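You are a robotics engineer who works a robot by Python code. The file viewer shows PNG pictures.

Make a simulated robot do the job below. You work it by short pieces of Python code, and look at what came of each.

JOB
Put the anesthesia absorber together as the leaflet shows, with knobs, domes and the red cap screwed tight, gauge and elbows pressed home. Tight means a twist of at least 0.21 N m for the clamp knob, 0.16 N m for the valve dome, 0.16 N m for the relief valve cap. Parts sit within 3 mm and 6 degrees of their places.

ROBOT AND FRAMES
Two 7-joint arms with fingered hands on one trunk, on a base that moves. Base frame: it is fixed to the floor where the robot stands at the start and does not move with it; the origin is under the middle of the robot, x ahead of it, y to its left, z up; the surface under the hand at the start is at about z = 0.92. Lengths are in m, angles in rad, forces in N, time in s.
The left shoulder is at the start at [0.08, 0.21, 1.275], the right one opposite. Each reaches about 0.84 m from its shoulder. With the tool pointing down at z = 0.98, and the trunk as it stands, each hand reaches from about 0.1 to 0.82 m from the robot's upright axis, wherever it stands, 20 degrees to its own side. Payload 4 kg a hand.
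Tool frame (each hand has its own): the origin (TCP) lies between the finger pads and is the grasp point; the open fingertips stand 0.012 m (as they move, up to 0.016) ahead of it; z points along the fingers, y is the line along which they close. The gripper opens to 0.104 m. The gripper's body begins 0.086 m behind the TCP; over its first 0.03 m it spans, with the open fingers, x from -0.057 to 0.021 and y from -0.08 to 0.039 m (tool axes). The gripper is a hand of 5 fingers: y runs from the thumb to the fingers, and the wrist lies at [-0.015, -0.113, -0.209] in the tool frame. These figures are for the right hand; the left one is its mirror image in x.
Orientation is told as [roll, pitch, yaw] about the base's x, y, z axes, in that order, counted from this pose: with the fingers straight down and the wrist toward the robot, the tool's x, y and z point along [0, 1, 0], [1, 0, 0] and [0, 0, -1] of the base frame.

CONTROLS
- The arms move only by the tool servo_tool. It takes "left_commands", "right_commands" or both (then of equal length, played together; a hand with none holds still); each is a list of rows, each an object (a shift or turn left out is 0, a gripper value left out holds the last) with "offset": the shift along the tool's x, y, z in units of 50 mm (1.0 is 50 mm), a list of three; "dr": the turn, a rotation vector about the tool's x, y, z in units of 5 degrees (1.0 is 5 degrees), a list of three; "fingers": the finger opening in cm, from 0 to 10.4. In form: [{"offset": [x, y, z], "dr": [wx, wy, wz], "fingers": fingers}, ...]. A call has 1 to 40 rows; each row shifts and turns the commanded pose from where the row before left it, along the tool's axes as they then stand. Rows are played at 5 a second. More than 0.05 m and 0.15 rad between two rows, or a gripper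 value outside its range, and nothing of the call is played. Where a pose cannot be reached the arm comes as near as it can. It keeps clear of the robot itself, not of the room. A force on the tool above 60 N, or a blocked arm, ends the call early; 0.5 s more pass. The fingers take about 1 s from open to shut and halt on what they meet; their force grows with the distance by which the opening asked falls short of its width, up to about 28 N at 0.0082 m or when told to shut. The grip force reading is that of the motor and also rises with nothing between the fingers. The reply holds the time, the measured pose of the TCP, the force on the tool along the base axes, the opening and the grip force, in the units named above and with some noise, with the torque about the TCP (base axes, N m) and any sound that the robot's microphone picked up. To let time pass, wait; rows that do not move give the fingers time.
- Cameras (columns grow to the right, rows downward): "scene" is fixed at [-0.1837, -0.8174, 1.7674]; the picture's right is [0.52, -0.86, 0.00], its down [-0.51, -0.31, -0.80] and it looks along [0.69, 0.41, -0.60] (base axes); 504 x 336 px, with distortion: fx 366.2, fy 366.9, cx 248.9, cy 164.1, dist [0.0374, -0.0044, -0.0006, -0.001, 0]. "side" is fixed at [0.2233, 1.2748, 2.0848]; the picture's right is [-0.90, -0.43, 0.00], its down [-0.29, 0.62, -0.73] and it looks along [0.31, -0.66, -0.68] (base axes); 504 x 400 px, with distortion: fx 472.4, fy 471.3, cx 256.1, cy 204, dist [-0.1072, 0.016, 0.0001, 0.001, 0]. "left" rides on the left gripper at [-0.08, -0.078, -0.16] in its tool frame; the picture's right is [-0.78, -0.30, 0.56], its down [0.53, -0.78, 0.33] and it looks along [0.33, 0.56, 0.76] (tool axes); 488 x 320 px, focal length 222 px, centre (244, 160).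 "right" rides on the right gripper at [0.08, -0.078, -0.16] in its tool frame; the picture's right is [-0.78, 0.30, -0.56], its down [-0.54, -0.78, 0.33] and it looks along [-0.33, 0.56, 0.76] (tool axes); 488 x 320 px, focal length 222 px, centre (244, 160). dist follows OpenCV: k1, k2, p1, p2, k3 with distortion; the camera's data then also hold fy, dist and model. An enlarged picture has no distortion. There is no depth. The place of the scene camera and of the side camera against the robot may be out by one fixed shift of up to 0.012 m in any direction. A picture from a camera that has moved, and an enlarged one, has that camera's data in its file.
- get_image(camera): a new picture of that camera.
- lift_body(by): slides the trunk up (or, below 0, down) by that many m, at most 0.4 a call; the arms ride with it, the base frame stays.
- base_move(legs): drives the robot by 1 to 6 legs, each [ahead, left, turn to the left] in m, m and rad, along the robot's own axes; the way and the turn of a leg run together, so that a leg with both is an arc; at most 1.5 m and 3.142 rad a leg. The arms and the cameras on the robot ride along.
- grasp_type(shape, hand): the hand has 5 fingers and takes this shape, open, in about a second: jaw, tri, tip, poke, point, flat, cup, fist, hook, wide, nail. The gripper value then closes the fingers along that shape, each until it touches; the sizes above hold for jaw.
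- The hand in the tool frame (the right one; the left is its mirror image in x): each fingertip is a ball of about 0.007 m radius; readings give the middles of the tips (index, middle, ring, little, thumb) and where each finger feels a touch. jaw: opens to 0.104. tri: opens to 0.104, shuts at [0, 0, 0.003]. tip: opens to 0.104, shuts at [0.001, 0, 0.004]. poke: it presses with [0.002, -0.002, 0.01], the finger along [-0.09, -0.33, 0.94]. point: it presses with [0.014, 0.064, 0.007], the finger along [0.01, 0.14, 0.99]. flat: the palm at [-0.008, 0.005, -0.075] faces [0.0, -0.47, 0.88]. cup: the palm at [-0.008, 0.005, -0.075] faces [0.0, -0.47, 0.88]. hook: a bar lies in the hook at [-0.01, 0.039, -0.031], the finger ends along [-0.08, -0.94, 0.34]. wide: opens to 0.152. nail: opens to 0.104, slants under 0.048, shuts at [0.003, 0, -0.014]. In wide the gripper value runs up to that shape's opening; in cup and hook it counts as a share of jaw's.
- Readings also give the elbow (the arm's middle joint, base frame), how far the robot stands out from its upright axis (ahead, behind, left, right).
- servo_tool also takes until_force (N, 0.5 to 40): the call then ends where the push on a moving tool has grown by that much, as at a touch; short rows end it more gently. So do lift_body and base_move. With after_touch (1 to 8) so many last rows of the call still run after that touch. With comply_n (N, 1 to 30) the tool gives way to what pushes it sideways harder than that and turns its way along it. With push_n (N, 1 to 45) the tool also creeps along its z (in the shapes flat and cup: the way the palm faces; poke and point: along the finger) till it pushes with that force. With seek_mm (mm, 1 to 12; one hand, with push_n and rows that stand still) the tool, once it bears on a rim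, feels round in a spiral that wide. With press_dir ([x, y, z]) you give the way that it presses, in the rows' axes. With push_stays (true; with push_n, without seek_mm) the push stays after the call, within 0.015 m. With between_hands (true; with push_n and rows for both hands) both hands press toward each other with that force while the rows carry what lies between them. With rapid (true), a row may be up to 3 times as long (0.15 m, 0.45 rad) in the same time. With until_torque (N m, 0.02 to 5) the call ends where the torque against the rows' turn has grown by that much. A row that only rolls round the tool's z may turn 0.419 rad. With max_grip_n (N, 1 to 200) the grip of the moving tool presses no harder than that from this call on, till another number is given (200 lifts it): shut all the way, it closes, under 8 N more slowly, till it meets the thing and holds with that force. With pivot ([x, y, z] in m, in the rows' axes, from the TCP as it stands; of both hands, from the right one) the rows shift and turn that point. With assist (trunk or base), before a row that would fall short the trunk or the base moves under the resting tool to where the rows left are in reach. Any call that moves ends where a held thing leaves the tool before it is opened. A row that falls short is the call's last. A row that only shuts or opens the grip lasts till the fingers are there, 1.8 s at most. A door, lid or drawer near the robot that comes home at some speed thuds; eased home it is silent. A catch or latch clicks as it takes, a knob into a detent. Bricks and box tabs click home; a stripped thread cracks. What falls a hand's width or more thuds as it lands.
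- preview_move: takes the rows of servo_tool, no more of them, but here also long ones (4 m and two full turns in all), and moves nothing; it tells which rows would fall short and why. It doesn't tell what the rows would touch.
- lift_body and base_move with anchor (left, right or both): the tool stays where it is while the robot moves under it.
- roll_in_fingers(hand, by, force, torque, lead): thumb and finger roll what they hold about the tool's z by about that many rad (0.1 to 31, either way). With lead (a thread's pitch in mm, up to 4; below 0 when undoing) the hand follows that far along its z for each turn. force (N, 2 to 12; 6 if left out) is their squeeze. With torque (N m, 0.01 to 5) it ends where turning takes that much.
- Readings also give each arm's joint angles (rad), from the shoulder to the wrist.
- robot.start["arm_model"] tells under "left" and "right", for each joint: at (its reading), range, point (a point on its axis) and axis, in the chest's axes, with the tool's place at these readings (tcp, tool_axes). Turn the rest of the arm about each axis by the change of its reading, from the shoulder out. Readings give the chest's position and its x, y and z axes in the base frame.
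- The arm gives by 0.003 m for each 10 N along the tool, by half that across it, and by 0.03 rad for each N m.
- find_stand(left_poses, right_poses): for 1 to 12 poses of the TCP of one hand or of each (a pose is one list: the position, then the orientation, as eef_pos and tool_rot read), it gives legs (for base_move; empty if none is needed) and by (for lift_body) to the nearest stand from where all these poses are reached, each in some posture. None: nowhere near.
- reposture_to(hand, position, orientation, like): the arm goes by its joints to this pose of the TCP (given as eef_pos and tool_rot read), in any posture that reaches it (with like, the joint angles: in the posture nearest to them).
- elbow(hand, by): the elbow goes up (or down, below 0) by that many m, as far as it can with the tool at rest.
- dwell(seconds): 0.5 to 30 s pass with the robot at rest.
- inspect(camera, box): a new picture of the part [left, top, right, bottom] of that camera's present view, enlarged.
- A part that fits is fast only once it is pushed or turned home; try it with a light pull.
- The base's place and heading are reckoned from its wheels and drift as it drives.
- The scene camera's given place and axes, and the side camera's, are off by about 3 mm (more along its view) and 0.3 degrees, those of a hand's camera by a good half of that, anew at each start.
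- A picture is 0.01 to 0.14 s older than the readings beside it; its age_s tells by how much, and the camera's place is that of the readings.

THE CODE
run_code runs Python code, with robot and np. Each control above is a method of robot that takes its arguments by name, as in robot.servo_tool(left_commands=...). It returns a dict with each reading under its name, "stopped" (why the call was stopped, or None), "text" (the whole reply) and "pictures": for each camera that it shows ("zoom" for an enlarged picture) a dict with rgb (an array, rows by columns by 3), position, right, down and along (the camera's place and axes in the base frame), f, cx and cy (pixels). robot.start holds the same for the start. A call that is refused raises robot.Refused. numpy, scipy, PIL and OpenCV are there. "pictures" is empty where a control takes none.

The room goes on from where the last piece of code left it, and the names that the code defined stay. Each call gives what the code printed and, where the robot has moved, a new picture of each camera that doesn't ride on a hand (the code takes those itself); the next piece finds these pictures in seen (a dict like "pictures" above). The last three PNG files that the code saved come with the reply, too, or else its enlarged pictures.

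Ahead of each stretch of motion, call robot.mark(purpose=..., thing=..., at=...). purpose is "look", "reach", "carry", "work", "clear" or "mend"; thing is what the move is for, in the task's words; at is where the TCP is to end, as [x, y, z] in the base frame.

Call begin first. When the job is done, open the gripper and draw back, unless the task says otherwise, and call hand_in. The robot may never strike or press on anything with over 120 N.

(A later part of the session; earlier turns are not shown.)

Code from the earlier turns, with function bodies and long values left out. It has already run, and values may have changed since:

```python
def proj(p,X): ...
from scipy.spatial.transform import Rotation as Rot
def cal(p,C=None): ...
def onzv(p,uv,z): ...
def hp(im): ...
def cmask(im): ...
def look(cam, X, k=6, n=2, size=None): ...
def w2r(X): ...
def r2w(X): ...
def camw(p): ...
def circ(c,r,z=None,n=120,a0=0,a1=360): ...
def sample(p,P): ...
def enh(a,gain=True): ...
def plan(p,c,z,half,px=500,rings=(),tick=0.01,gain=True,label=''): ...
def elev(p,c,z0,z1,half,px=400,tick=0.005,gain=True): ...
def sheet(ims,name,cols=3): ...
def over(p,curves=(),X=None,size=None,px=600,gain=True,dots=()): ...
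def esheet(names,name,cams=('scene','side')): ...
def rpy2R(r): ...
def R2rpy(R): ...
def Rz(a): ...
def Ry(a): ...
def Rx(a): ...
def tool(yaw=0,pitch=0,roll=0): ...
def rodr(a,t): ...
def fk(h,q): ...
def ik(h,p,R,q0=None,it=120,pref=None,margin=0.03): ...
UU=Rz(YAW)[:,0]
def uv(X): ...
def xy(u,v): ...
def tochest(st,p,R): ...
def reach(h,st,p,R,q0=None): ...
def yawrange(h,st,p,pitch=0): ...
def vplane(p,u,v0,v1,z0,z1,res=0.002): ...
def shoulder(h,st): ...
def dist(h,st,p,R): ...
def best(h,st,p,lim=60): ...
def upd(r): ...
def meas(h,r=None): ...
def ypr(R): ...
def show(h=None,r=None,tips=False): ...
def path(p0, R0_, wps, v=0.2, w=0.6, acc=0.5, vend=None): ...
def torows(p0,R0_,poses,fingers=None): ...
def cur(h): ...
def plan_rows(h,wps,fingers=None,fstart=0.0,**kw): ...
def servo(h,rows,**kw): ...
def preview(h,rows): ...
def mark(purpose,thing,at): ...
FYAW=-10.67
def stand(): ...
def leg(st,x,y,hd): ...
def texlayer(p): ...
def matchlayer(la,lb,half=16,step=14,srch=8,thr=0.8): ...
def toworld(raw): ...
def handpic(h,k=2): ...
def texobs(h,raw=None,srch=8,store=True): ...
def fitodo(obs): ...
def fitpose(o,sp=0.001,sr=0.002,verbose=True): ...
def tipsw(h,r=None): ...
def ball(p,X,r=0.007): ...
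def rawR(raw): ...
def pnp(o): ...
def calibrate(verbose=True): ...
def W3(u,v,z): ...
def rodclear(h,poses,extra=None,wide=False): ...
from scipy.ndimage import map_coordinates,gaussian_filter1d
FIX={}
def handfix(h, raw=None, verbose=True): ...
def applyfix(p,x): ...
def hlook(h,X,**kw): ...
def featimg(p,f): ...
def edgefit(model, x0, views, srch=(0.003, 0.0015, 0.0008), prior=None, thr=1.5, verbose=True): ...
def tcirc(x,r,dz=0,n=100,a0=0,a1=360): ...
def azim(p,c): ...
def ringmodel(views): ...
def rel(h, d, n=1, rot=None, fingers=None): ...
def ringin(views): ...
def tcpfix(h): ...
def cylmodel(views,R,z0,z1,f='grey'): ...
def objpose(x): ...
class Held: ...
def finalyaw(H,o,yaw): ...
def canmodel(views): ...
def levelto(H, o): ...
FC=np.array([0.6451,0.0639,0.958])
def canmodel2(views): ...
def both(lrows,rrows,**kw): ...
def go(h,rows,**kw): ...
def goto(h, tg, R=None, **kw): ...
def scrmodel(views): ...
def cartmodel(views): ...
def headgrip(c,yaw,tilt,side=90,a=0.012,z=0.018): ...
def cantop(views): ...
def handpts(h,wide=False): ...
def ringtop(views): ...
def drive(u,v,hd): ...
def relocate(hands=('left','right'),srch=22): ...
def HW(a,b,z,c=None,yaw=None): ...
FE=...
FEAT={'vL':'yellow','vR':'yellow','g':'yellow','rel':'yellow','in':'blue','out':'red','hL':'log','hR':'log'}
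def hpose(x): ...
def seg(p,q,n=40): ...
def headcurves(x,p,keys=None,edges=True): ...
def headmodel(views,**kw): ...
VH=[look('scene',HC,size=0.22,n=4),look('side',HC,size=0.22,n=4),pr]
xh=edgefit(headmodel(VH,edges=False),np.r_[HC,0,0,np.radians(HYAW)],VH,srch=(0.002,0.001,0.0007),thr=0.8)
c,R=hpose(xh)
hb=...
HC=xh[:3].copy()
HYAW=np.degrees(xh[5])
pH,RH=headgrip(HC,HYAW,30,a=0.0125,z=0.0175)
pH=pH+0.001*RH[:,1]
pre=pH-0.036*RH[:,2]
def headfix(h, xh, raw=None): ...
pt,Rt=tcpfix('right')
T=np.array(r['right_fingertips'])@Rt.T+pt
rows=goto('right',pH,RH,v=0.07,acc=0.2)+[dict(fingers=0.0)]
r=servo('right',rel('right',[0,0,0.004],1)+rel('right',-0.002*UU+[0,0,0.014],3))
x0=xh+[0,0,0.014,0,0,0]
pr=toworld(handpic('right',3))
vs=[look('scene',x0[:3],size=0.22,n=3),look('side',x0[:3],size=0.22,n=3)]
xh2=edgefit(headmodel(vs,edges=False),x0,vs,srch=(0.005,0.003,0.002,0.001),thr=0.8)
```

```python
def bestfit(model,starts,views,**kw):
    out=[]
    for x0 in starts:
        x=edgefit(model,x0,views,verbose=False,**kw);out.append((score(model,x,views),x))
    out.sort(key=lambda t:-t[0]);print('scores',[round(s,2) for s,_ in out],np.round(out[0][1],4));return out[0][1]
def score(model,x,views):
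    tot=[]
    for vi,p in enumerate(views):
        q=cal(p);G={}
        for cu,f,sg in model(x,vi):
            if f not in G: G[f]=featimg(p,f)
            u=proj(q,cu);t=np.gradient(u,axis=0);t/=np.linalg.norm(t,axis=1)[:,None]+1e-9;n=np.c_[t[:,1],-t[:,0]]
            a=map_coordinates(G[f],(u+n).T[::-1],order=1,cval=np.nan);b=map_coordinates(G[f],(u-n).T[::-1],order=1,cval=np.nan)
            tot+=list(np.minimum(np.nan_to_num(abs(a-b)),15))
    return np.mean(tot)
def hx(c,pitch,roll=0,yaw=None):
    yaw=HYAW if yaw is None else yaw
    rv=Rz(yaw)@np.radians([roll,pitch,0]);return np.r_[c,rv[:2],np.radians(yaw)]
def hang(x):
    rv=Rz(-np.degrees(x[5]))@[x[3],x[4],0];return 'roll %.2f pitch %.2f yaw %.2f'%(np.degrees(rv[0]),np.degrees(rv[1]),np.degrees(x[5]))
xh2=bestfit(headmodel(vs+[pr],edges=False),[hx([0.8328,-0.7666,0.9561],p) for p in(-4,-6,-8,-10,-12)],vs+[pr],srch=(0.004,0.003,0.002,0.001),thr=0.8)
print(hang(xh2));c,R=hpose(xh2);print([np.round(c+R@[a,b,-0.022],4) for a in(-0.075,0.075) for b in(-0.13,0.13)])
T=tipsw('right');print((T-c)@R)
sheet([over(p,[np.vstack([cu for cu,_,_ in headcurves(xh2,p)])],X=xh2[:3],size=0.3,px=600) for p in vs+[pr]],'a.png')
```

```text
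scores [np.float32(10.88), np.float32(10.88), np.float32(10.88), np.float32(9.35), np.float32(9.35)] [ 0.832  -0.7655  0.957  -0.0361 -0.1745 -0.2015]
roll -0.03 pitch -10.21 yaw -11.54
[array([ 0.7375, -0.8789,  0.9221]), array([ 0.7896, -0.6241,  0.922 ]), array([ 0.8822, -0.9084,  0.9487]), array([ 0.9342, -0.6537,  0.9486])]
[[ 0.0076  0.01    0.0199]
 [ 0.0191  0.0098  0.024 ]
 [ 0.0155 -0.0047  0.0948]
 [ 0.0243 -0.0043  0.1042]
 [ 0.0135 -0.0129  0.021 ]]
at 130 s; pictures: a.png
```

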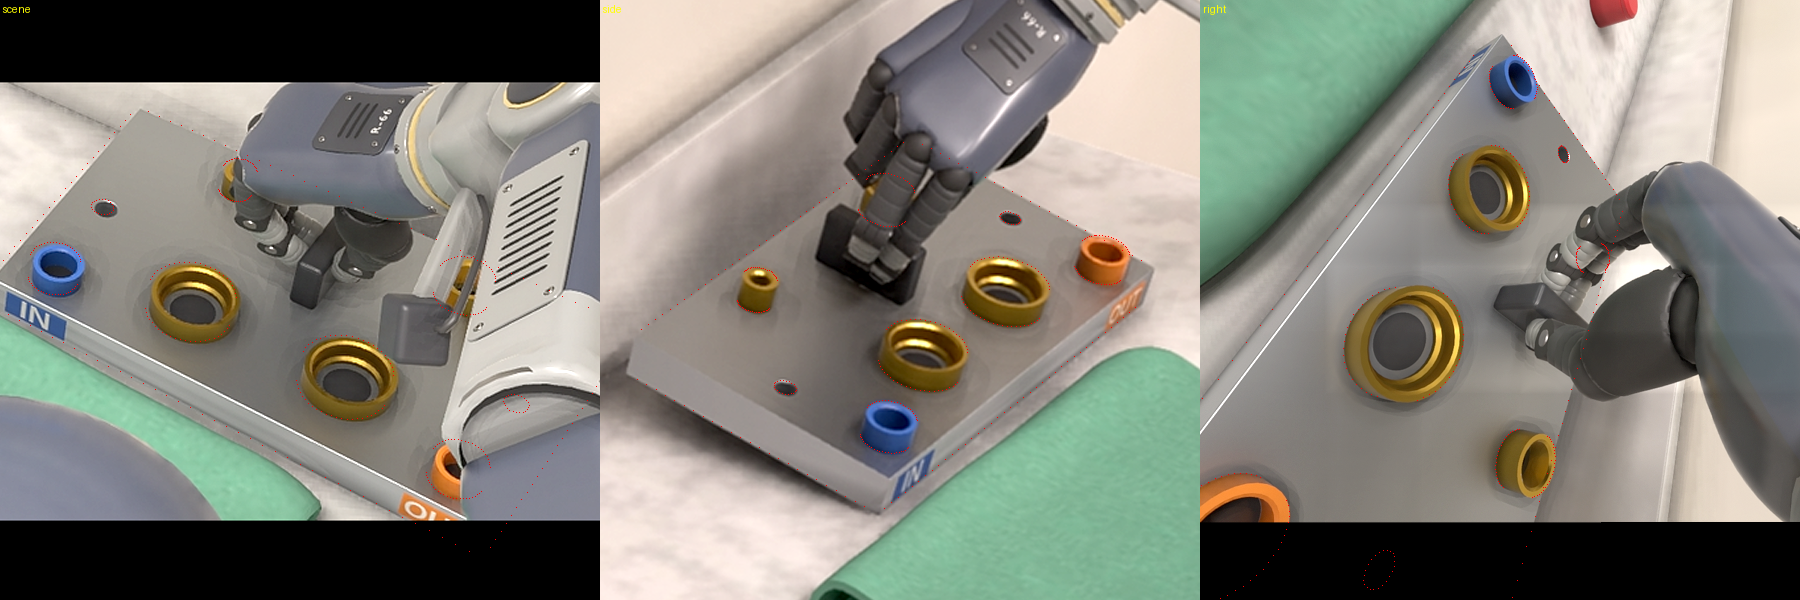

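```python
mark('mend','absorber head',headgrip(HC,HYAW,45,a=0.0085,z=0.015)[0])
r=servo('right',rel('right',0.002*UU+[0,0,-0.018],5)+[dict(fingers=2.6)]);show('right',tips=True)
pr=toworld(handpic('right',3))
vs=[look('scene',HC,size=0.22,n=3),look('side',HC,size=0.22,n=3)]
xh=bestfit(headmodel(vs,edges=False),[hx(HC+d*UU,0) for d in(-0.004,0,0.004)],vs,srch=(0.004,0.003,0.002,0.001),thr=0.8)
print(hang(xh))
pr=headfix('right',xh);pt,Rt=tcpfix('right');c,R=hpose(xh)
print(((np.array(r['right_fingertips'])@Rt.T+pt)-c)@R)
sheet([over(p,[np.vstack([cu for cu,_,_ in headcurves(xh,p)])],X=xh[:3],size=0.3,px=500) for p in vs+[pr]],'a.png')
```

```text
right p [ 0.8436 -0.7669  0.9656] ypr [ 78.3   -0.11 -29.85] F [-0.5, -0.3, 0.8] T [0.01, -0.01, -0.02] w 0.0261 g 0.1 elb [ 0.428 -0.885  1.152] q [ 0.84  1.18 -0.96  0.57  1.5  -0.98 -1.72]
   tips [[9.2, 19.5, 3.7], [-9.2, 19.9, 4.0], [-25.5, -6.6, -55.2], [-36.0, -7.9, -60.8], [0.3, -21.2, 2.6]]
t 132.8 chest z 1.2755 ["right joints allow a turn about the tool's z of: [3.142, -0.349]"]
scores [np.float32(10.84), np.float32(10.84), np.float32(10.84)] [ 0.8298 -0.7654  0.9427  0.001   0.0038 -0.2091]
roll 0.01 pitch 0.23 yaw -11.98
right head fix mm [-0.25 -1.3  -1.94] mrad [1.23 1.   1.35]
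[[ 0.0073  0.0198  0.0132]
 [ 0.0234  0.0203  0.0221]
 [ 0.0081 -0.0064  0.0815]
 [ 0.0144 -0.0077  0.0916]
 [ 0.0148 -0.0208  0.0185]]
at 133 s; pictures: scene, side, a.png
```

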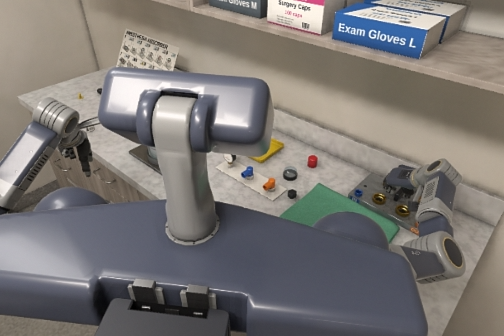

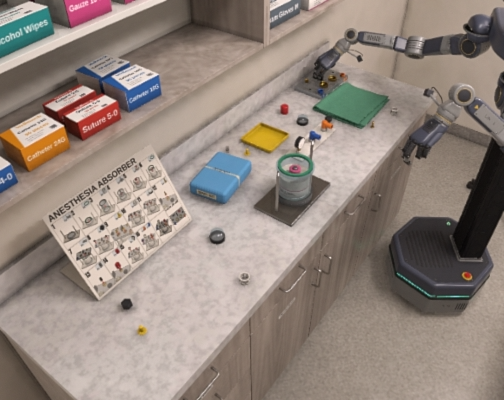

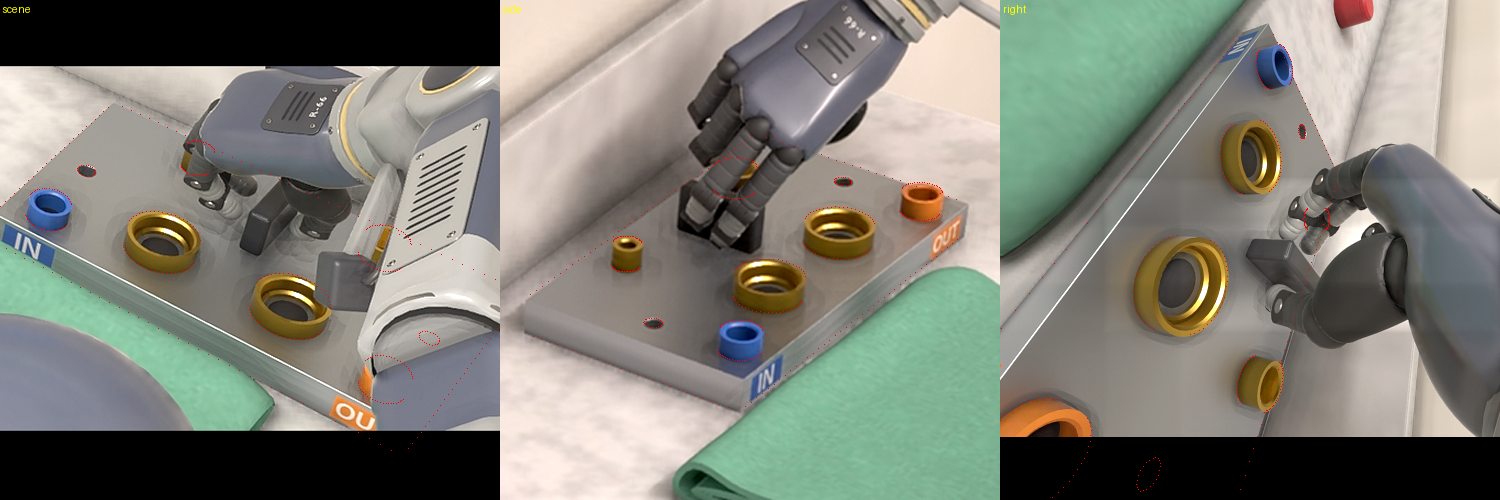

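```python
HC=xh[:3].copy();HYAW=np.degrees(xh[5])
pH,RH=headgrip(HC,HYAW,45,a=0.008,z=0.0152);pH=pH+0.0012*RH[:,1]
rows=goto('right',pH,RH,v=0.05,acc=0.2,w=0.35)
r=go('right',rows)
pr=headfix('right',xh);pt,Rt=tcpfix('right');c,R=hpose(xh)
tp=((np.array(r['right_fingertips'])@Rt.T+pt)-c)@R;print(tp[[0,1,4]],pt-pH)
T=np.array(r['right_fingertips'])@Rt.T+pt
hb=[seg([a0,b0,z0],[a1,b1,z1],60)@R.T+c for(a0,b0,z0,a1,b1,z1) in[(-0.002,s*0.006,z,0.049,s*0.006,z) for s in(-1,1) for z in(0,0.03)]+[(a,s*0.006,0,a,s*0.006,0.03) for s in(-1,1) for a in(-0.002,0.049)]]
vs=[look(cc,pH,size=0.1,n=3) for cc in('scene','side')]+[hlook('right',pH,size=0.09)]
sheet([over(p,[np.vstack(hb)]+[ball(p,t) for t in T[[0,1,4]]],X=pH,size=0.09,px=500) for p in vs],'a.png')
```

```text
right head fix mm [ 0.62 -2.21 -1.32] mrad [ 2.04 -2.1   0.19]
[[ 0.0002  0.0198  0.0112]
 [ 0.0133  0.0201  0.0242]
 [ 0.0054 -0.0209  0.0184]] [-0.0013 -0.0007  0.0023]
at 134 s; pictures: scene, side, a.png
```

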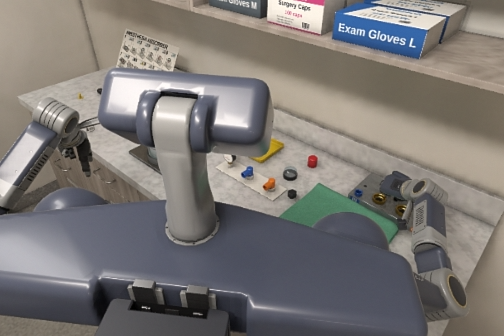

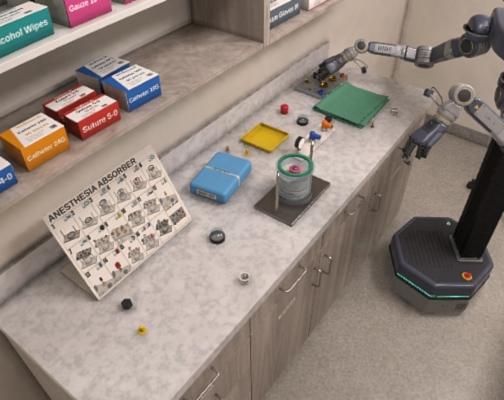

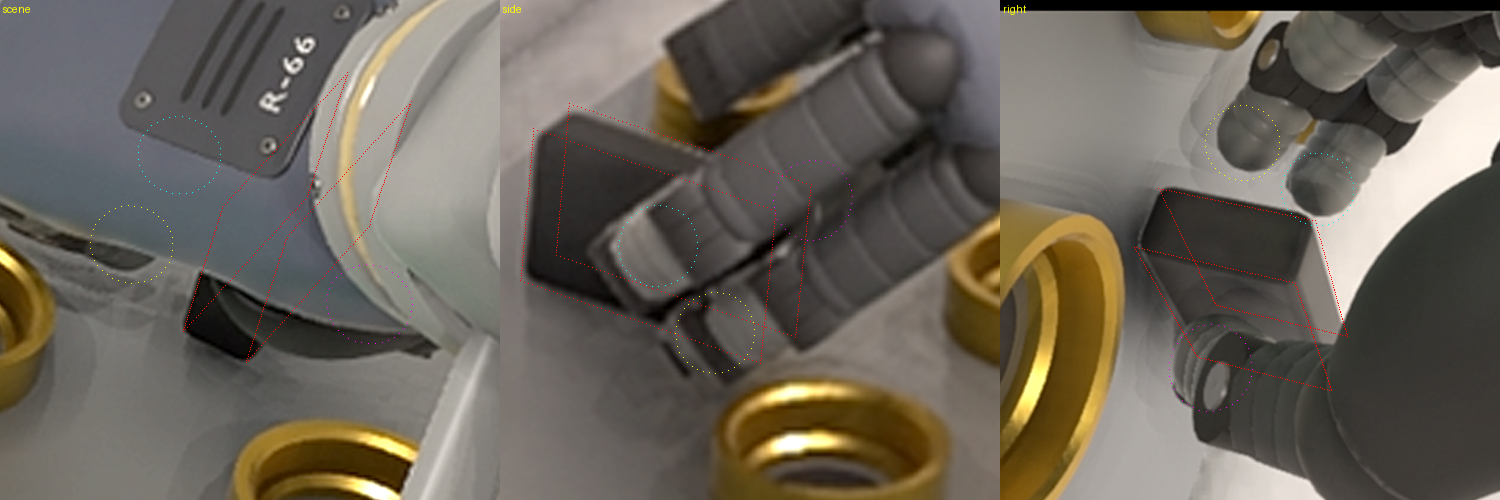

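```python
r=servo('right',rel('right',R@[0.0014,0.0005,-0.002],1)+[dict(fingers=0.0)],max_grip_n=200);show('right',tips=True)
mark('carry','absorber head',headgrip([*FC[:2],1.093],FYAW,45)[0])
r=servo('right',rel('right',[0,0,0.004],1)+rel('right',[0,0,0.014],3));show('right',tips=True)
pr=toworld(handpic('right',3))
c0=HC+[0,0,0.015]
vs=[look('scene',c0,size=0.22,n=3),look('side',c0,size=0.22,n=3)]
xh2=bestfit(headmodel(vs+[pr],edges=False),[hx(c0,p) for p in(0,-3,-6,-9)],vs+[pr],srch=(0.004,0.003,0.002,0.001),thr=0.8)
print(hang(xh2));c,R=hpose(xh2);print([np.round(c+R@[a,b,-0.022],4) for a in(-0.075,0.075) for b in(-0.13,0.13)])
T=tipsw('right')+FIX['right'][:3];print(((T-c)@R)[[0,1,4]])
sheet([over(p,[np.vstack([cu for cu,_,_ in headcurves(xh2,p)])],X=xh2[:3],size=0.3,px=550) for p in vs+[pr]],'a.png')
```

```text
right p [ 0.8355 -0.7625  0.9605] ypr [ 77.67   0.11 -45.21] F [0.3, -0.2, 0.4] T [0.0, -0.04, 0.03] w 0.0092 g 28.4 elb [ 0.381 -0.909  1.106] q [ 1.    1.   -1.05  0.92  1.37 -0.72 -1.72]
   tips [[9.0, 8.6, 3.9], [-8.9, 9.2, 3.0], [-25.6, -6.6, -56.3], [-35.4, -7.7, -62.5], [0.3, -15.8, 2.6]]
t 135.9 chest z 1.275 ['right_touch: [[0.0092, 0.0041, 0.0038], [-0.0091, 0.0038, 0.0025], -, -, [-0.0005, -0.0095, 0.0039]]', "right joints allow a turn about the tool's z of: [1.222, -1.92]"]
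right p [ 0.836  -0.7635  0.9796] ypr [ 77.67   0.06 -45.21] F [-0.6, -0.7, -5.6] T [-0.07, -0.13, 0.03] w 0.0058 g 27.9 elb [ 0.381 -0.915  1.111] q [ 1.02  1.02 -1.05  0.96  1.34 -0.75 -1.66]
   tips [[6.6, 9.1, 3.9], [-7.7, 8.0, 3.1], [-24.9, -6.5, -65.1], [-37.0, -5.3, -70.0], [3.1, -13.7, 3.7]]
t 137.2 chest z 1.2756 ['right_touch: [[0.006, 0.005, 0.0037], [-0.008, 0.0036, 0.0023], -, -, [0.0031, -0.0084, 0.0027]]', "right joints allow a turn about the tool's z of: [1.396, -2.094]"]
scores [np.float32(3.29), np.float32(3.28), np.float32(3.12), np.float32(2.99)] [ 0.8282 -0.7649  0.959  -0.0191 -0.0646 -0.2296]
roll -0.22 pitch -3.85 yaw -13.16
[array([ 0.7271, -0.8749,  0.9325]), array([ 0.7864, -0.6217,  0.9315]), array([ 0.8729, -0.9089,  0.9426]), array([ 0.9321, -0.6558,  0.9416])]
[[ 0.0071  0.0102  0.0114]
 [ 0.0174  0.0092  0.0215]
 [ 0.01   -0.0126  0.0138]]
at 137 s; pictures: scene, side, a.png
```

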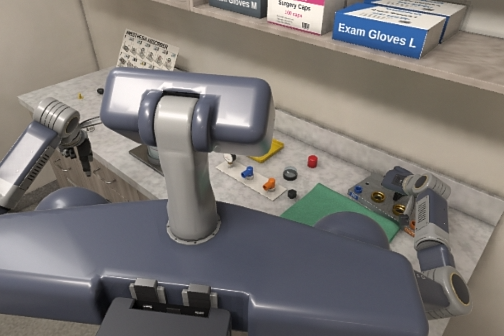

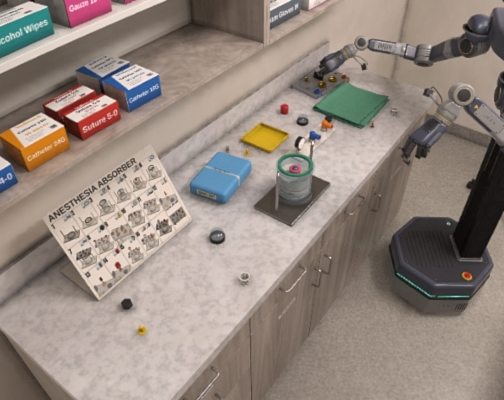

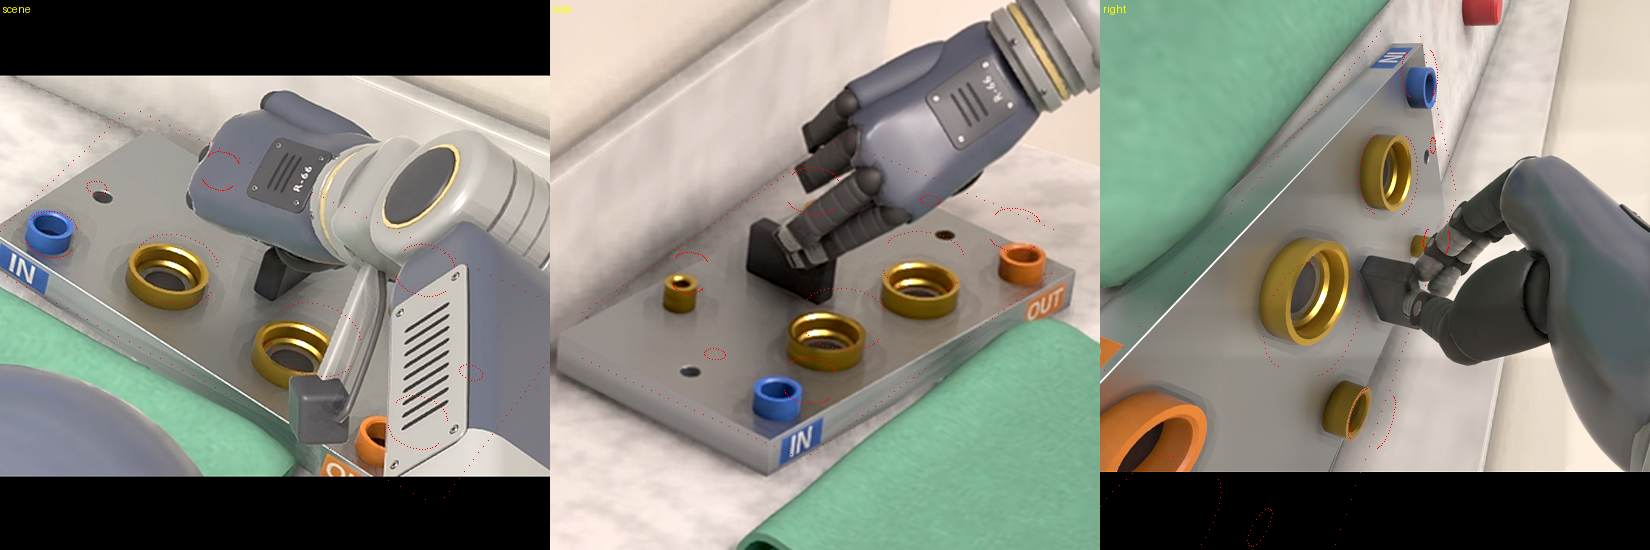

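```python
xh2=bestfit(headmodel(vs,edges=False),[hx(HC+[0,0,z],p,0,HYAW+y) for p,z in((0,0),(-3,0.004),(-6,0.008)) for y in(-3,0,3,6)],vs,srch=(0.005,0.003,0.002,0.001),thr=0.8)
print(hang(xh2));c,R=hpose(xh2);print([np.round(c+R@[a,b,-0.022],4) for a in(-0.075,0.075) for b in(-0.13,0.13)])
pr=headfix('right',xh2);pt,Rt=tcpfix('right')
T=np.array(r['right_fingertips'])@Rt.T+pt;print(((T-c)@R)[[0,1,4]])
hb=[seg([a0,b0,z0],[a1,b1,z1],60)@R.T+c for(a0,b0,z0,a1,b1,z1) in[(-0.002,s*0.006,z,0.049,s*0.006,z) for s in(-1,1) for z in(0,0.03)]+[(a,s*0.006,0,a,s*0.006,0.03) for s in(-1,1) for a in(-0.002,0.049)]]
v2=[look('side',pt,size=0.1,n=3),hlook('right',pt,size=0.09)]
sheet([over(vs[0],[np.vstack([cu for cu,_,_ in headcurves(xh2,vs[0])])],X=xh2[:3],size=0.3,px=550)]+[over(p,[np.vstack(hb)]+[ball(p,t) for t in T[[0,1,4]]],X=pt,size=0.09,px=550) for p in v2],'a.png')
```

```text
scores [np.float32(6.63), np.float32(6.45), np.float32(5.89), np.float32(4.88), np.float32(4.68), np.float32(4.15), np.float32(4.12), np.float32(3.89), np.float32(3.08), np.float32(2.93), np.float32(2.9), np.float32(2.59)] [ 0.8315 -0.7631  0.9445 -0.0128 -0.0652 -0.282 ]
roll 0.34 pitch -3.79 yaw -16.16
[array([ 0.7249, -0.8674,  0.9168]), array([ 0.7972, -0.6177,  0.9183]), array([ 0.8686, -0.9091,  0.9267]), array([ 0.9409, -0.6594,  0.9282])]
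right head fix mm [ 0.98  2.06 -1.01] mrad [-21.36  -0.34  -0.39]
[[ 0.0044  0.0109  0.0254]
 [ 0.0146  0.0107  0.0355]
 [ 0.0085 -0.0116  0.0284]]
at 137 s; pictures: a.png
```

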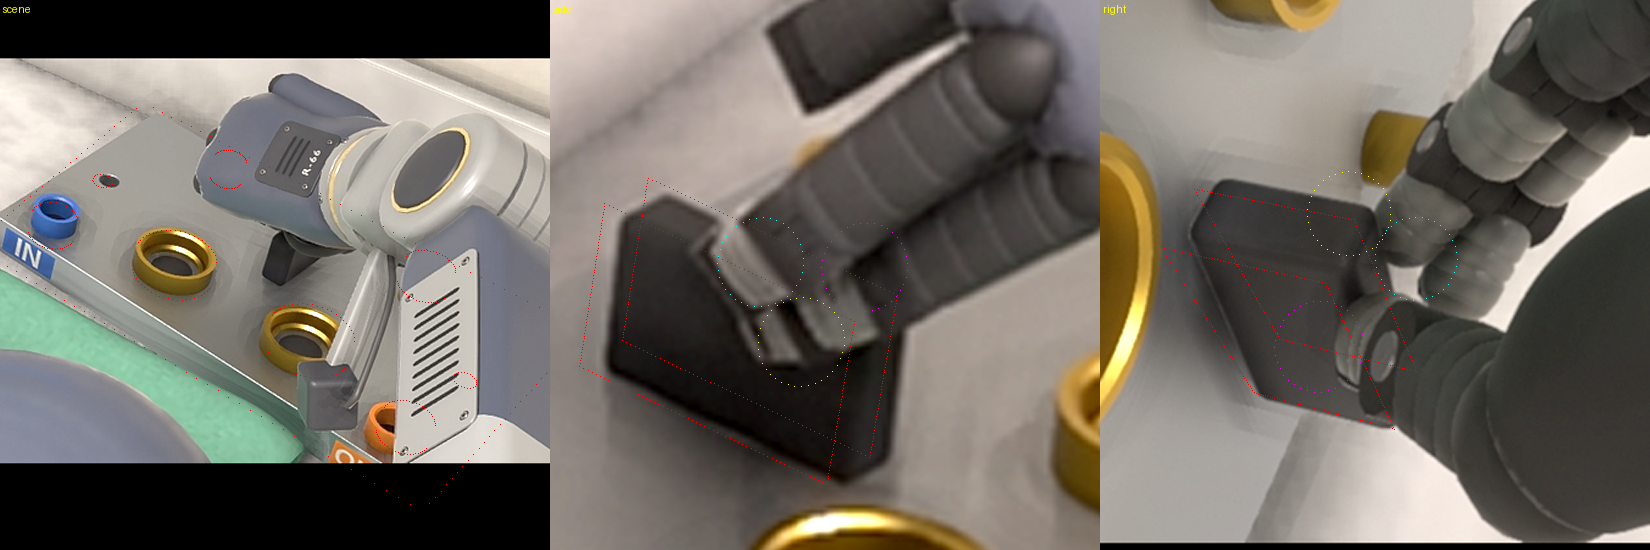

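```python
FIX['right']=np.zeros(6);pr=toworld(handpic('right',3))
starts=[hx(HC+[dx,dy,z],p,ro,HYAW+y) for p,z in((-2,0.003),(-6,0.008)) for y in(-5,-8) for dx,dy in((0,0),(-0.004,0),(0,-0.004)) for ro in(0,)]
xh2=bestfit(headmodel(vs,edges=False),starts,vs,srch=(0.005,0.003,0.002,0.001),thr=0.8)
print(hang(xh2));c,R=hpose(xh2);print([np.round(c+R@[a,b,-0.022],4) for a in(-0.075,0.075) for b in(-0.13,0.13)])
pr=headfix('right',xh2);pt,Rt=tcpfix('right')
T=np.array(r['right_fingertips'])@Rt.T+pt;print(((T-c)@R)[[0,1,4]])
hb=[seg([a0,b0,z0],[a1,b1,z1],60)@R.T+c for(a0,b0,z0,a1,b1,z1) in[(-0.002,s*0.006,z,0.049,s*0.006,z) for s in(-1,1) for z in(0,0.03)]+[(a,s*0.006,0,a,s*0.006,0.03) for s in(-1,1) for a in(-0.002,0.049)]]
v2=[look('side',pt,size=0.1,n=3),hlook('right',pt,size=0.09)]
sheet([over(p,[np.vstack([cu for cu,_,_ in headcurves(xh2,p)])],X=xh2[:3],size=0.3,px=600) for p in vs]+[over(p,[np.vstack(hb)]+[ball(p,t) for t in T[[0,1,4]]],X=pt,size=0.09,px=600) for p in v2],'a.png',2)
```

```text
scores [np.float32(10.74), np.float32(10.73), np.float32(10.73), np.float32(10.73), np.float32(10.73), np.float32(10.73), np.float32(10.39), np.float32(9.51), np.float32(8.75), np.float32(7.98), np.float32(7.95), np.float32(3.43)] [ 0.8295 -0.7634  0.9442 -0.0048 -0.0171 -0.3512]
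roll 0.08 pitch -1.01 yaw -20.12
[array([ 0.7148, -0.8597,  0.9207]), array([ 0.8042, -0.6156,  0.921 ]), array([ 0.8556, -0.9113,  0.9233]), array([ 0.945 , -0.6672,  0.9237])]
right head fix mm [ 0.92 -4.05 -5.62] mrad [31.73 -9.91 11.98]
[[ 0.0043  0.0113  0.0257]
 [ 0.0141  0.0113  0.0362]
 [ 0.01   -0.011   0.0275]]
at 137 s; pictures: a.png
```

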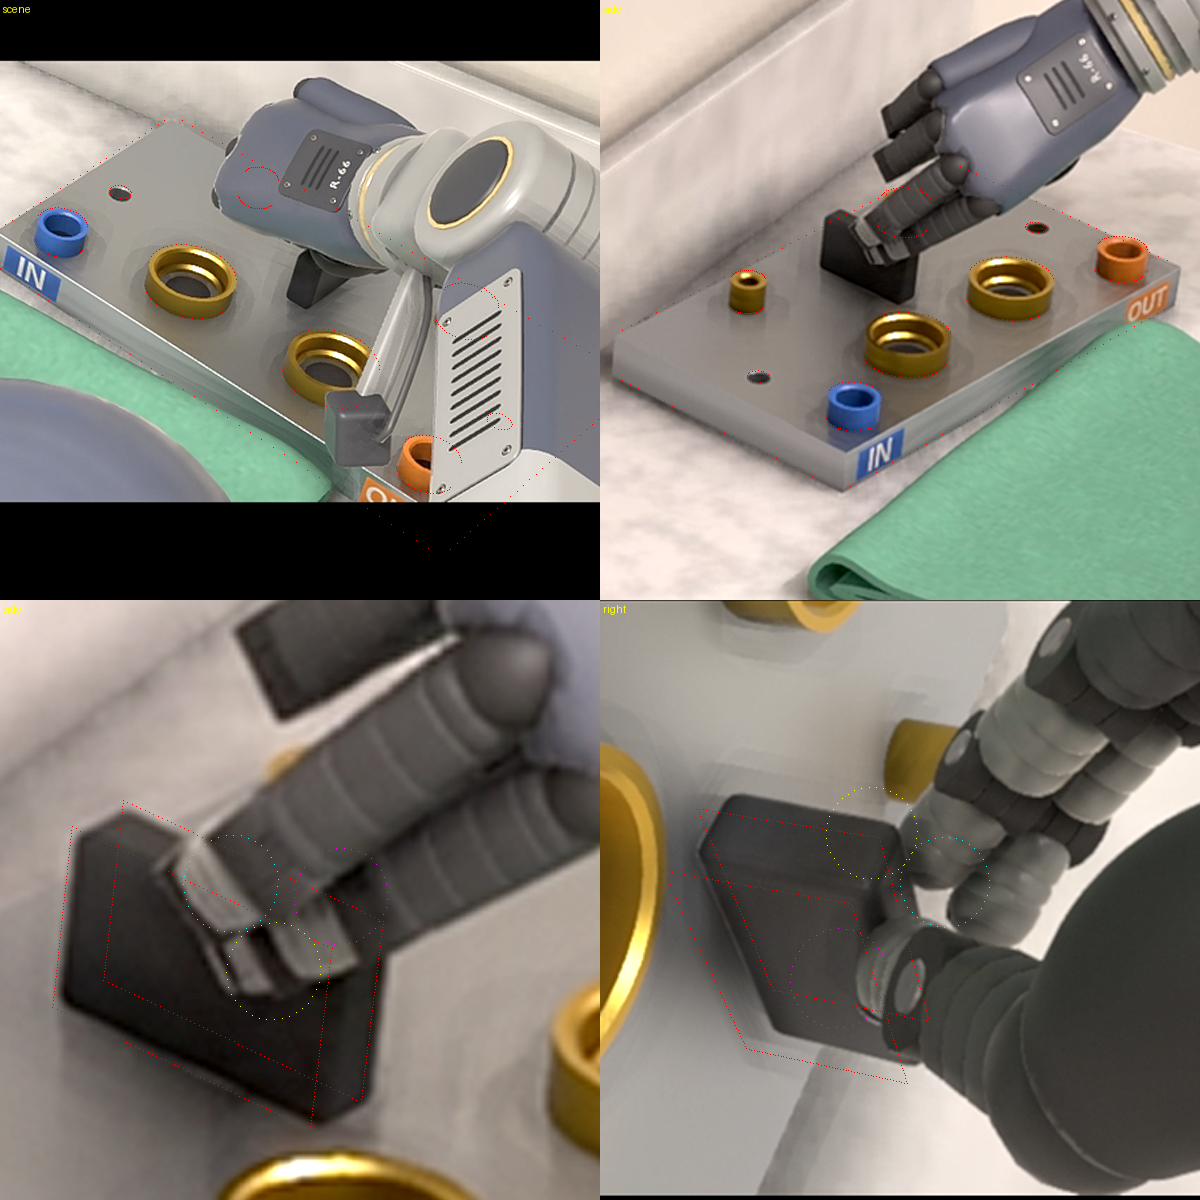

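```python
rr=robot.get_image(camera='right');print([k for k in rr.keys()]);print(rr['text'][:1500])
vs=[look('scene',HC,size=0.22,n=3),look('side',HC,size=0.22,n=3)]
xh=bestfit(headmodel(vs,edges=False),[hx([0.8295,-0.7634,0.9427],0,0,y) for y in(-19,-20,-21)],vs,srch=(0.003,0.002,0.001),thr=0.8);print(hang(xh))
FIX['right']=np.zeros(6)
sheet([over(vs[1],[np.vstack([cu for cu,_,_ in headcurves(xh,vs[1])])],X=xh[:3],size=0.3,px=500),over(look('side',pt,size=0.1,n=3),X=pt,size=0.09,px=500),over(hlook('right',pt,size=0.09),X=pt,size=0.09,px=500)],'a.png')
```

```text
['stopped', 'text', 'taken', 'pictures']
taken
scores [np.float32(10.74), np.float32(10.74), np.float32(10.74)] [ 0.8294 -0.7634  0.9442 -0.0051 -0.0168 -0.3515]
roll 0.06 pitch -1.00 yaw -20.14
at 137 s; pictures: a.png
```

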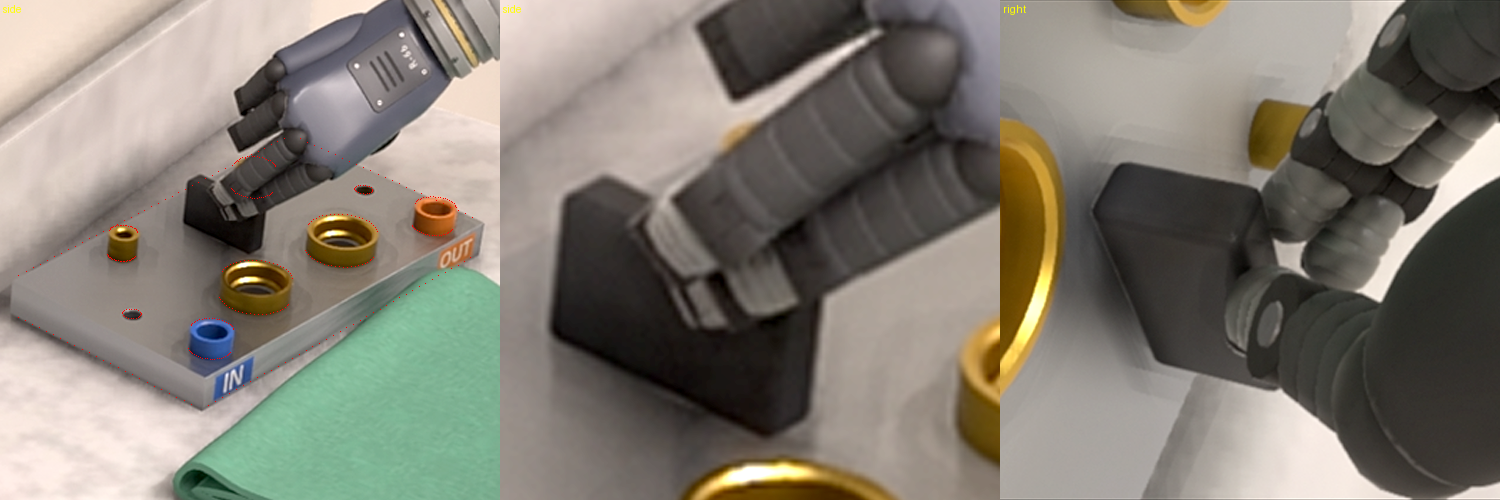

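```python
T=tipsw('right');c,R=hpose(xh);pt=meas('right')[0]
p=hlook('right',pt,size=0.09);Rt=meas('right')[1]
print(Rt.T@(p['position']-pt),p['age_s']);print(((T-c)@R)[[0,1,4]])
hb=[seg([a0,b0,z0],[a1,b1,z1],60)@R.T+c for(a0,b0,z0,a1,b1,z1) in[(-0.002,s*0.006,z,0.049,s*0.006,z) for s in(-1,1) for z in(0,0.03)]+[(a,s*0.006,0,a,s*0.006,0.03) for s in(-1,1) for a in(-0.002,0.049)]]
sheet([over(q,[np.vstack(hb)]+[ball(q,t) for t in T[[0,1,4]]],X=pt,size=0.09,px=500) for q in(look('side',pt,size=0.1,n=3),p)],'a.png')
```

```text
[ 0.0759 -0.0761 -0.1633] 0.028
[[ 0.0036  0.0109  0.0279]
 [ 0.0133  0.0112  0.0384]
 [ 0.009  -0.0113  0.0305]]
at 137 s; pictures: a.png
```

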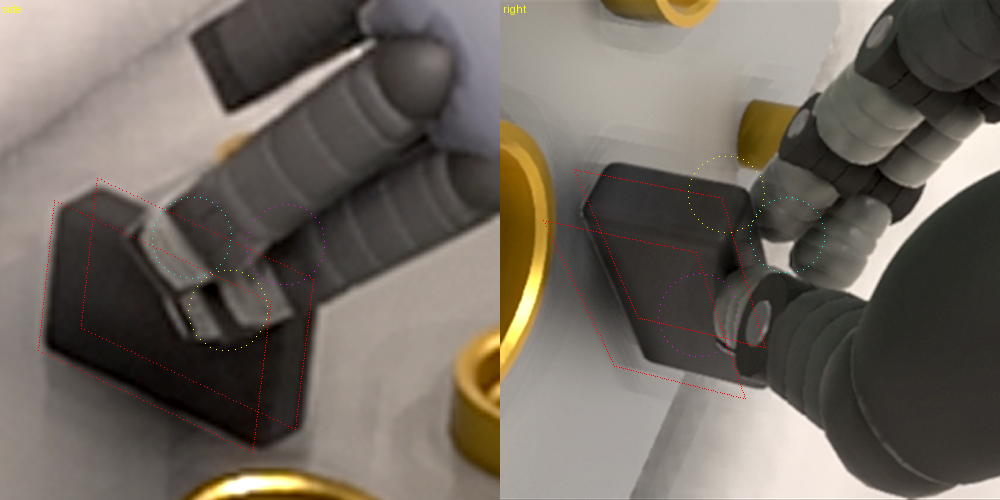

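```python
mark('mend','absorber head',headgrip(xh[:3],-20,35,a=0.0095,z=0.0137)[0])
r=servo('right',rel('right',[0,0,-0.003],1)+[dict(fingers=3.0)]);show('right',tips=True)
vs=[look('scene',HC,size=0.22,n=3),look('side',HC,size=0.22,n=3)]
xh=bestfit(headmodel(vs,edges=False),[hx([0.8295,-0.7634,0.9427],0,0,y) for y in(-18,-20,-22)],vs,srch=(0.003,0.002,0.001),thr=0.8);print(hang(xh))
FIX['right']=np.zeros(6)
T=tipsw('right');c,R=hpose(xh);pt,Rt=meas('right')
p=hlook('right',pt,size=0.09);print(Rt.T@(p['position']-pt),p['age_s']);print(((T-c)@R)[[0,1,4]])
hb=[seg([a0,b0,z0],[a1,b1,z1],60)@R.T+c for(a0,b0,z0,a1,b1,z1) in[(-0.002,s*0.006,z,0.049,s*0.006,z) for s in(-1,1) for z in(0,0.03)]+[(a,s*0.006,0,a,s*0.006,0.03) for s in(-1,1) for a in(-0.002,0.049)]]
sheet([over(q,[np.vstack(hb)]+[ball(q,t) for t in T[[0,1,4]]],X=pt,size=0.09,px=500) for q in(look('side',pt,size=0.1,n=3),p)],'a.png')
```

```text
STOPPED: stopped in row 1 (right hand): the held thing left the tool; the commanded pose is now the measured one
right p [ 0.8363 -0.7625  0.9856] ypr [ 77.62  -0.23 -45.55] F [1.5, 0.2, 2.2] T [0.04, -0.02, 0.0] w 0.0 g 5.3 elb [ 0.383 -0.916  1.111] q [ 1.02  1.03 -1.04  0.96  1.34 -0.76 -1.66]
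   tips [[8.6, 6.8, 3.9], [-8.6, 2.8, 3.7], [-25.0, -7.1, -56.0], [-35.6, -8.7, -62.6], [0.9, -4.7, 3.7]]
t 138.1 chest z 1.277 ['right_touch: [[0.0117, 0.0039, 0.0066], -, -, -, -]', "right joints allow a turn about the tool's z of: [1.396, -2.094]", 'stopped in row 1 (right hand): the held thing left the tool; the commanded pose is now the measured one']
scores [np.float32(10.64), np.float32(10.64), np.float32(10.64)] [ 0.8298 -0.7632  0.9427  0.0022  0.0011 -0.3503]
roll 0.10 pitch 0.10 yaw -20.07
[ 0.0786 -0.0762 -0.1619] 0.044
[[ 0.0016  0.0093  0.034 ]
 [ 0.0139  0.0069  0.0464]
 [ 0.0084 -0.0014  0.0396]]
at 138 s; pictures: scene, side, a.png
```

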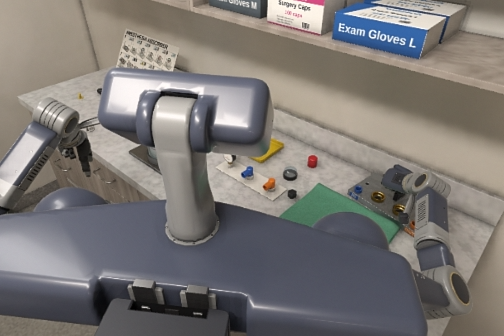

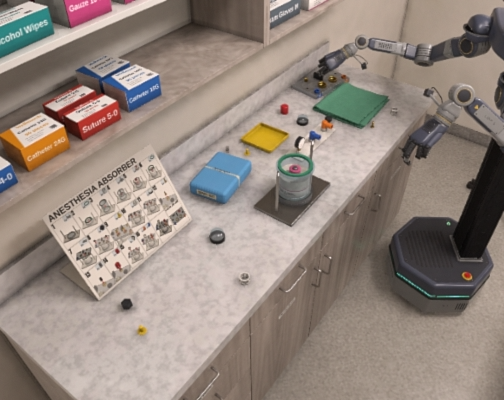

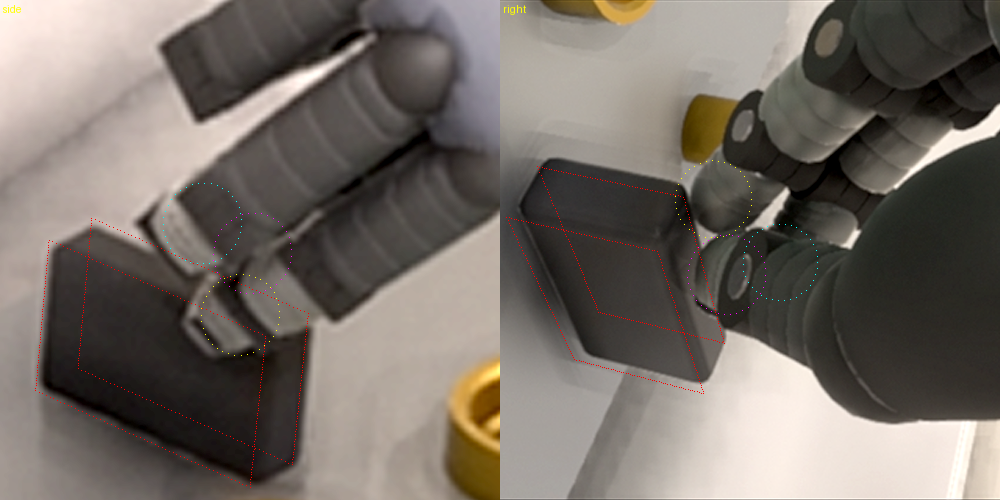

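```python
HC=xh[:3].copy();HYAW=np.degrees(xh[5])
pH,RH=headgrip(HC,HYAW,32,a=0.0105,z=0.0135);pH=pH+0.0012*RH[:,1]
p0,R_=meas('right');off=np.array([0.0005,-0.0015,-0.001])
rows,_=plan_rows('right',[(pH-off,RH)],v=0.05,acc=0.2,w=0.3)
r=go('right',[dict(fingers=3.0)]+rows);show('right',tips=True)
pr=headfix('right',xh);pt,Rt=tcpfix('right');c,R=hpose(xh)
T=np.array(r['right_fingertips'])@Rt.T+pt;print(((T-c)@R)[[0,1,4]],pt-pH)
vs=[look(cc,pH,size=0.1,n=3) for cc in('scene','side')]+[hlook('right',pH,size=0.09)]
sheet([over(p,[np.vstack(hb)]+[ball(p,t) for t in T[[0,1,4]]],X=pH,size=0.09,px=500) for p in vs],'a.png')
```

```text
right p [ 0.8365 -0.7632  0.9592] ypr [ 70.    -0.06 -32.09] F [-0.5, 0.9, 0.2] T [0.04, 0.0, 0.0] w 0.0296 g 0.0 elb [ 0.407 -0.898  1.132] q [ 0.91  1.1  -1.04  0.79  1.32 -0.85 -1.43]
   tips [[8.6, 23.1, 4.5], [-9.6, 22.2, 3.7], [-24.4, -7.0, -55.2], [-35.9, -8.3, -62.3], [0.2, -22.9, 2.1]]
t 140.7 chest z 1.2769 ["right joints allow a turn about the tool's z of: [2.967, -0.698]"]
right head fix mm [-0.54 -1.31 -1.47] mrad [ 0.51 -3.4   0.97]
[[ 0.0014  0.0243  0.0072]
 [ 0.0164  0.0234  0.0176]
 [ 0.0074 -0.0217  0.0137]] [-0.0019  0.0007 -0.0013]
at 141 s; pictures: scene, side, a.png
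```

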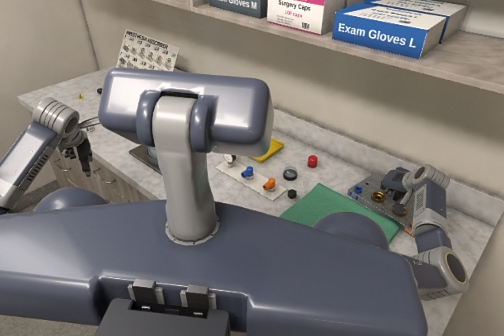

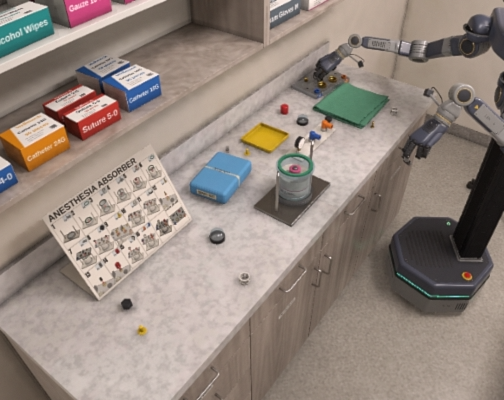

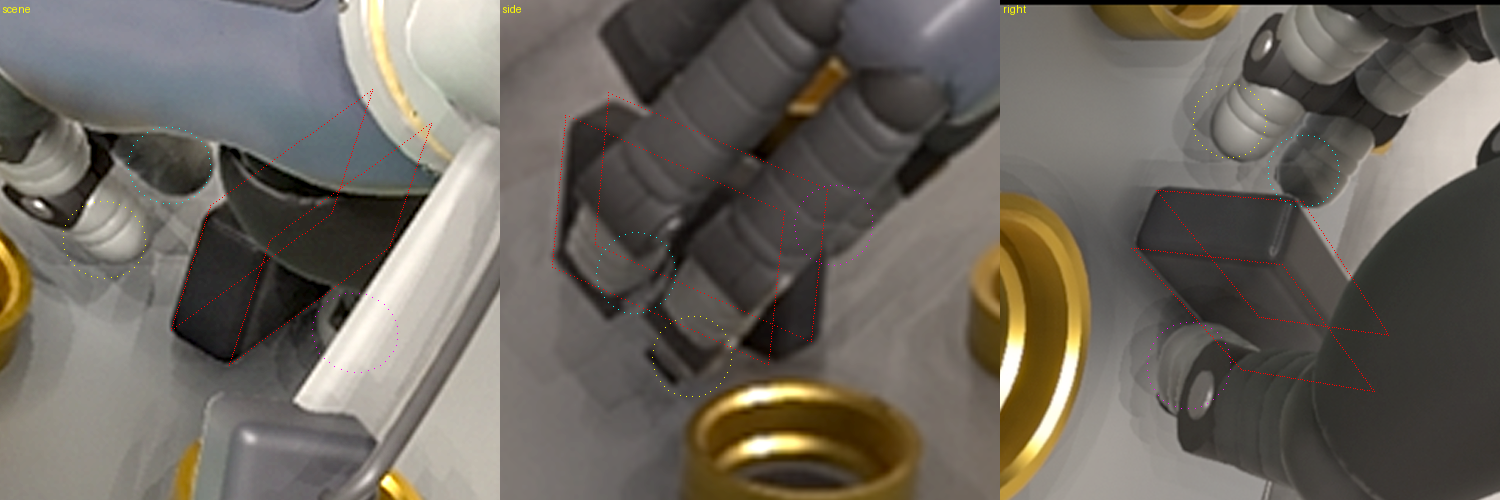

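```python
Z=dict(offset=[0,0,0])
r=servo('right',[dict(fingers=0.0)]+[Z]*7,max_grip_n=200);show('right',tips=True)
mark('carry','absorber head',headgrip([*FC[:2],1.093],FYAW,32)[0])
r=servo('right',rel('right',-0.002*UU+[0,0,0.012],6)+[Z]*2);show('right',tips=True)
c0=HC+[0,0,0.009]
vs=[look('scene',c0,size=0.22,n=3),look('side',c0,size=0.22,n=3)]
xh2=bestfit(headmodel(vs,edges=False),[hx(c0+[0,0,dz],p,0,HYAW+y) for p,dz in((0,0),(-4,-0.002),(-7,0)) for y in(-3,0,3)],vs,srch=(0.004,0.003,0.002,0.001),thr=0.8)
print(hang(xh2));c,R=hpose(xh2);print([np.round(c+R@[a,b,-0.022],4) for a in(-0.075,0.075) for b in(-0.13,0.13)])
T=tipsw('right')+[0,-0.001,0];print(((T-c)@R)[[0,1,4]])
FIX['right']=np.zeros(6)
sheet([over(p,[np.vstack([cu for cu,_,_ in headcurves(xh2,p)])],X=xh2[:3],size=0.3,px=500) for p in vs]+[over(hlook('right',T[4],size=0.09),X=T[4],size=0.09,px=500)],'a.png')
```

```text
right p [ 0.8359 -0.7626  0.9586] ypr [ 70.23   0.11 -31.91] F [-0.6, 0.4, 0.2] T [-0.01, 0.05, 0.01] w 0.0085 g 27.9 elb [ 0.409 -0.901  1.131] q [ 0.91  1.11 -1.04  0.78  1.32 -0.85 -1.43]
   tips [[4.6, 9.9, 3.9], [-8.8, 9.3, 3.3], [-25.0, -5.4, -64.0], [-36.7, -7.0, -68.7], [-1.3, -12.7, 1.7]]
t 143.2 chest z 1.2769 ['left_mean force: [-0.01, -0.01, 0.07]', 'right_mean force: [-0.69, 0.42, 0.19]', 'right_touch: [[0.0056, 0.0047, 0.0032], [-0.0087, 0.0051, 0.0025], -, -, [-0.0007, -0.0093, 0.0013]]', "right joints allow a turn about the tool's z of: [2.967, -0.698]"]
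right p [ 0.8343 -0.7637  0.9725] ypr [ 70.17  -0.06 -32.03] F [-0.1, -0.2, -11.5] T [-0.02, -0.03, -0.03] w 0.0081 g 27.7 elb [ 0.407 -0.904  1.136] q [ 0.93  1.12 -1.04  0.83  1.3  -0.87 -1.39]
   tips [[4.6, 9.9, 3.9], [-8.8, 9.3, 3.3], [-24.6, -5.3, -65.2], [-37.1, -4.6, -71.4], [-0.2, -13.1, 2.7]]
t 145.5 chest z 1.2761 ['left_mean force: [-0.15, 0.12, -0.16]', 'right_mean force: [-0.28, -0.14, -10.55]', 'right_touch: [[0.0056, 0.0047, 0.0028], [-0.0084, 0.0052, 0.0031], -, -, [-0.0004, -0.0085, 0.0026]]', "right joints allow a turn about the tool's z of: [2.967, -0.698]"]
scores [np.float32(10.87), np.float32(10.87), np.float32(10.87), np.float32(10.87), np.float32(10.87), np.float32(8.08), np.float32(6.15), np.float32(5.6), np.float32(4.56)] [ 0.8302 -0.7637  0.9529 -0.0481 -0.1213 -0.387 ]
roll 0.07 pitch -7.47 yaw -22.17
[array([ 0.7149, -0.857 ,  0.9212]), array([ 0.813 , -0.6163,  0.9215]), array([ 0.8526, -0.9132,  0.9407]), array([ 0.9507, -0.6724,  0.941 ])]
[[ 0.0038  0.0104  0.0135]
 [ 0.0157  0.0103  0.0196]
 [ 0.0086 -0.0124  0.0164]]
at 146 s; pictures: scene, side, a.png
```

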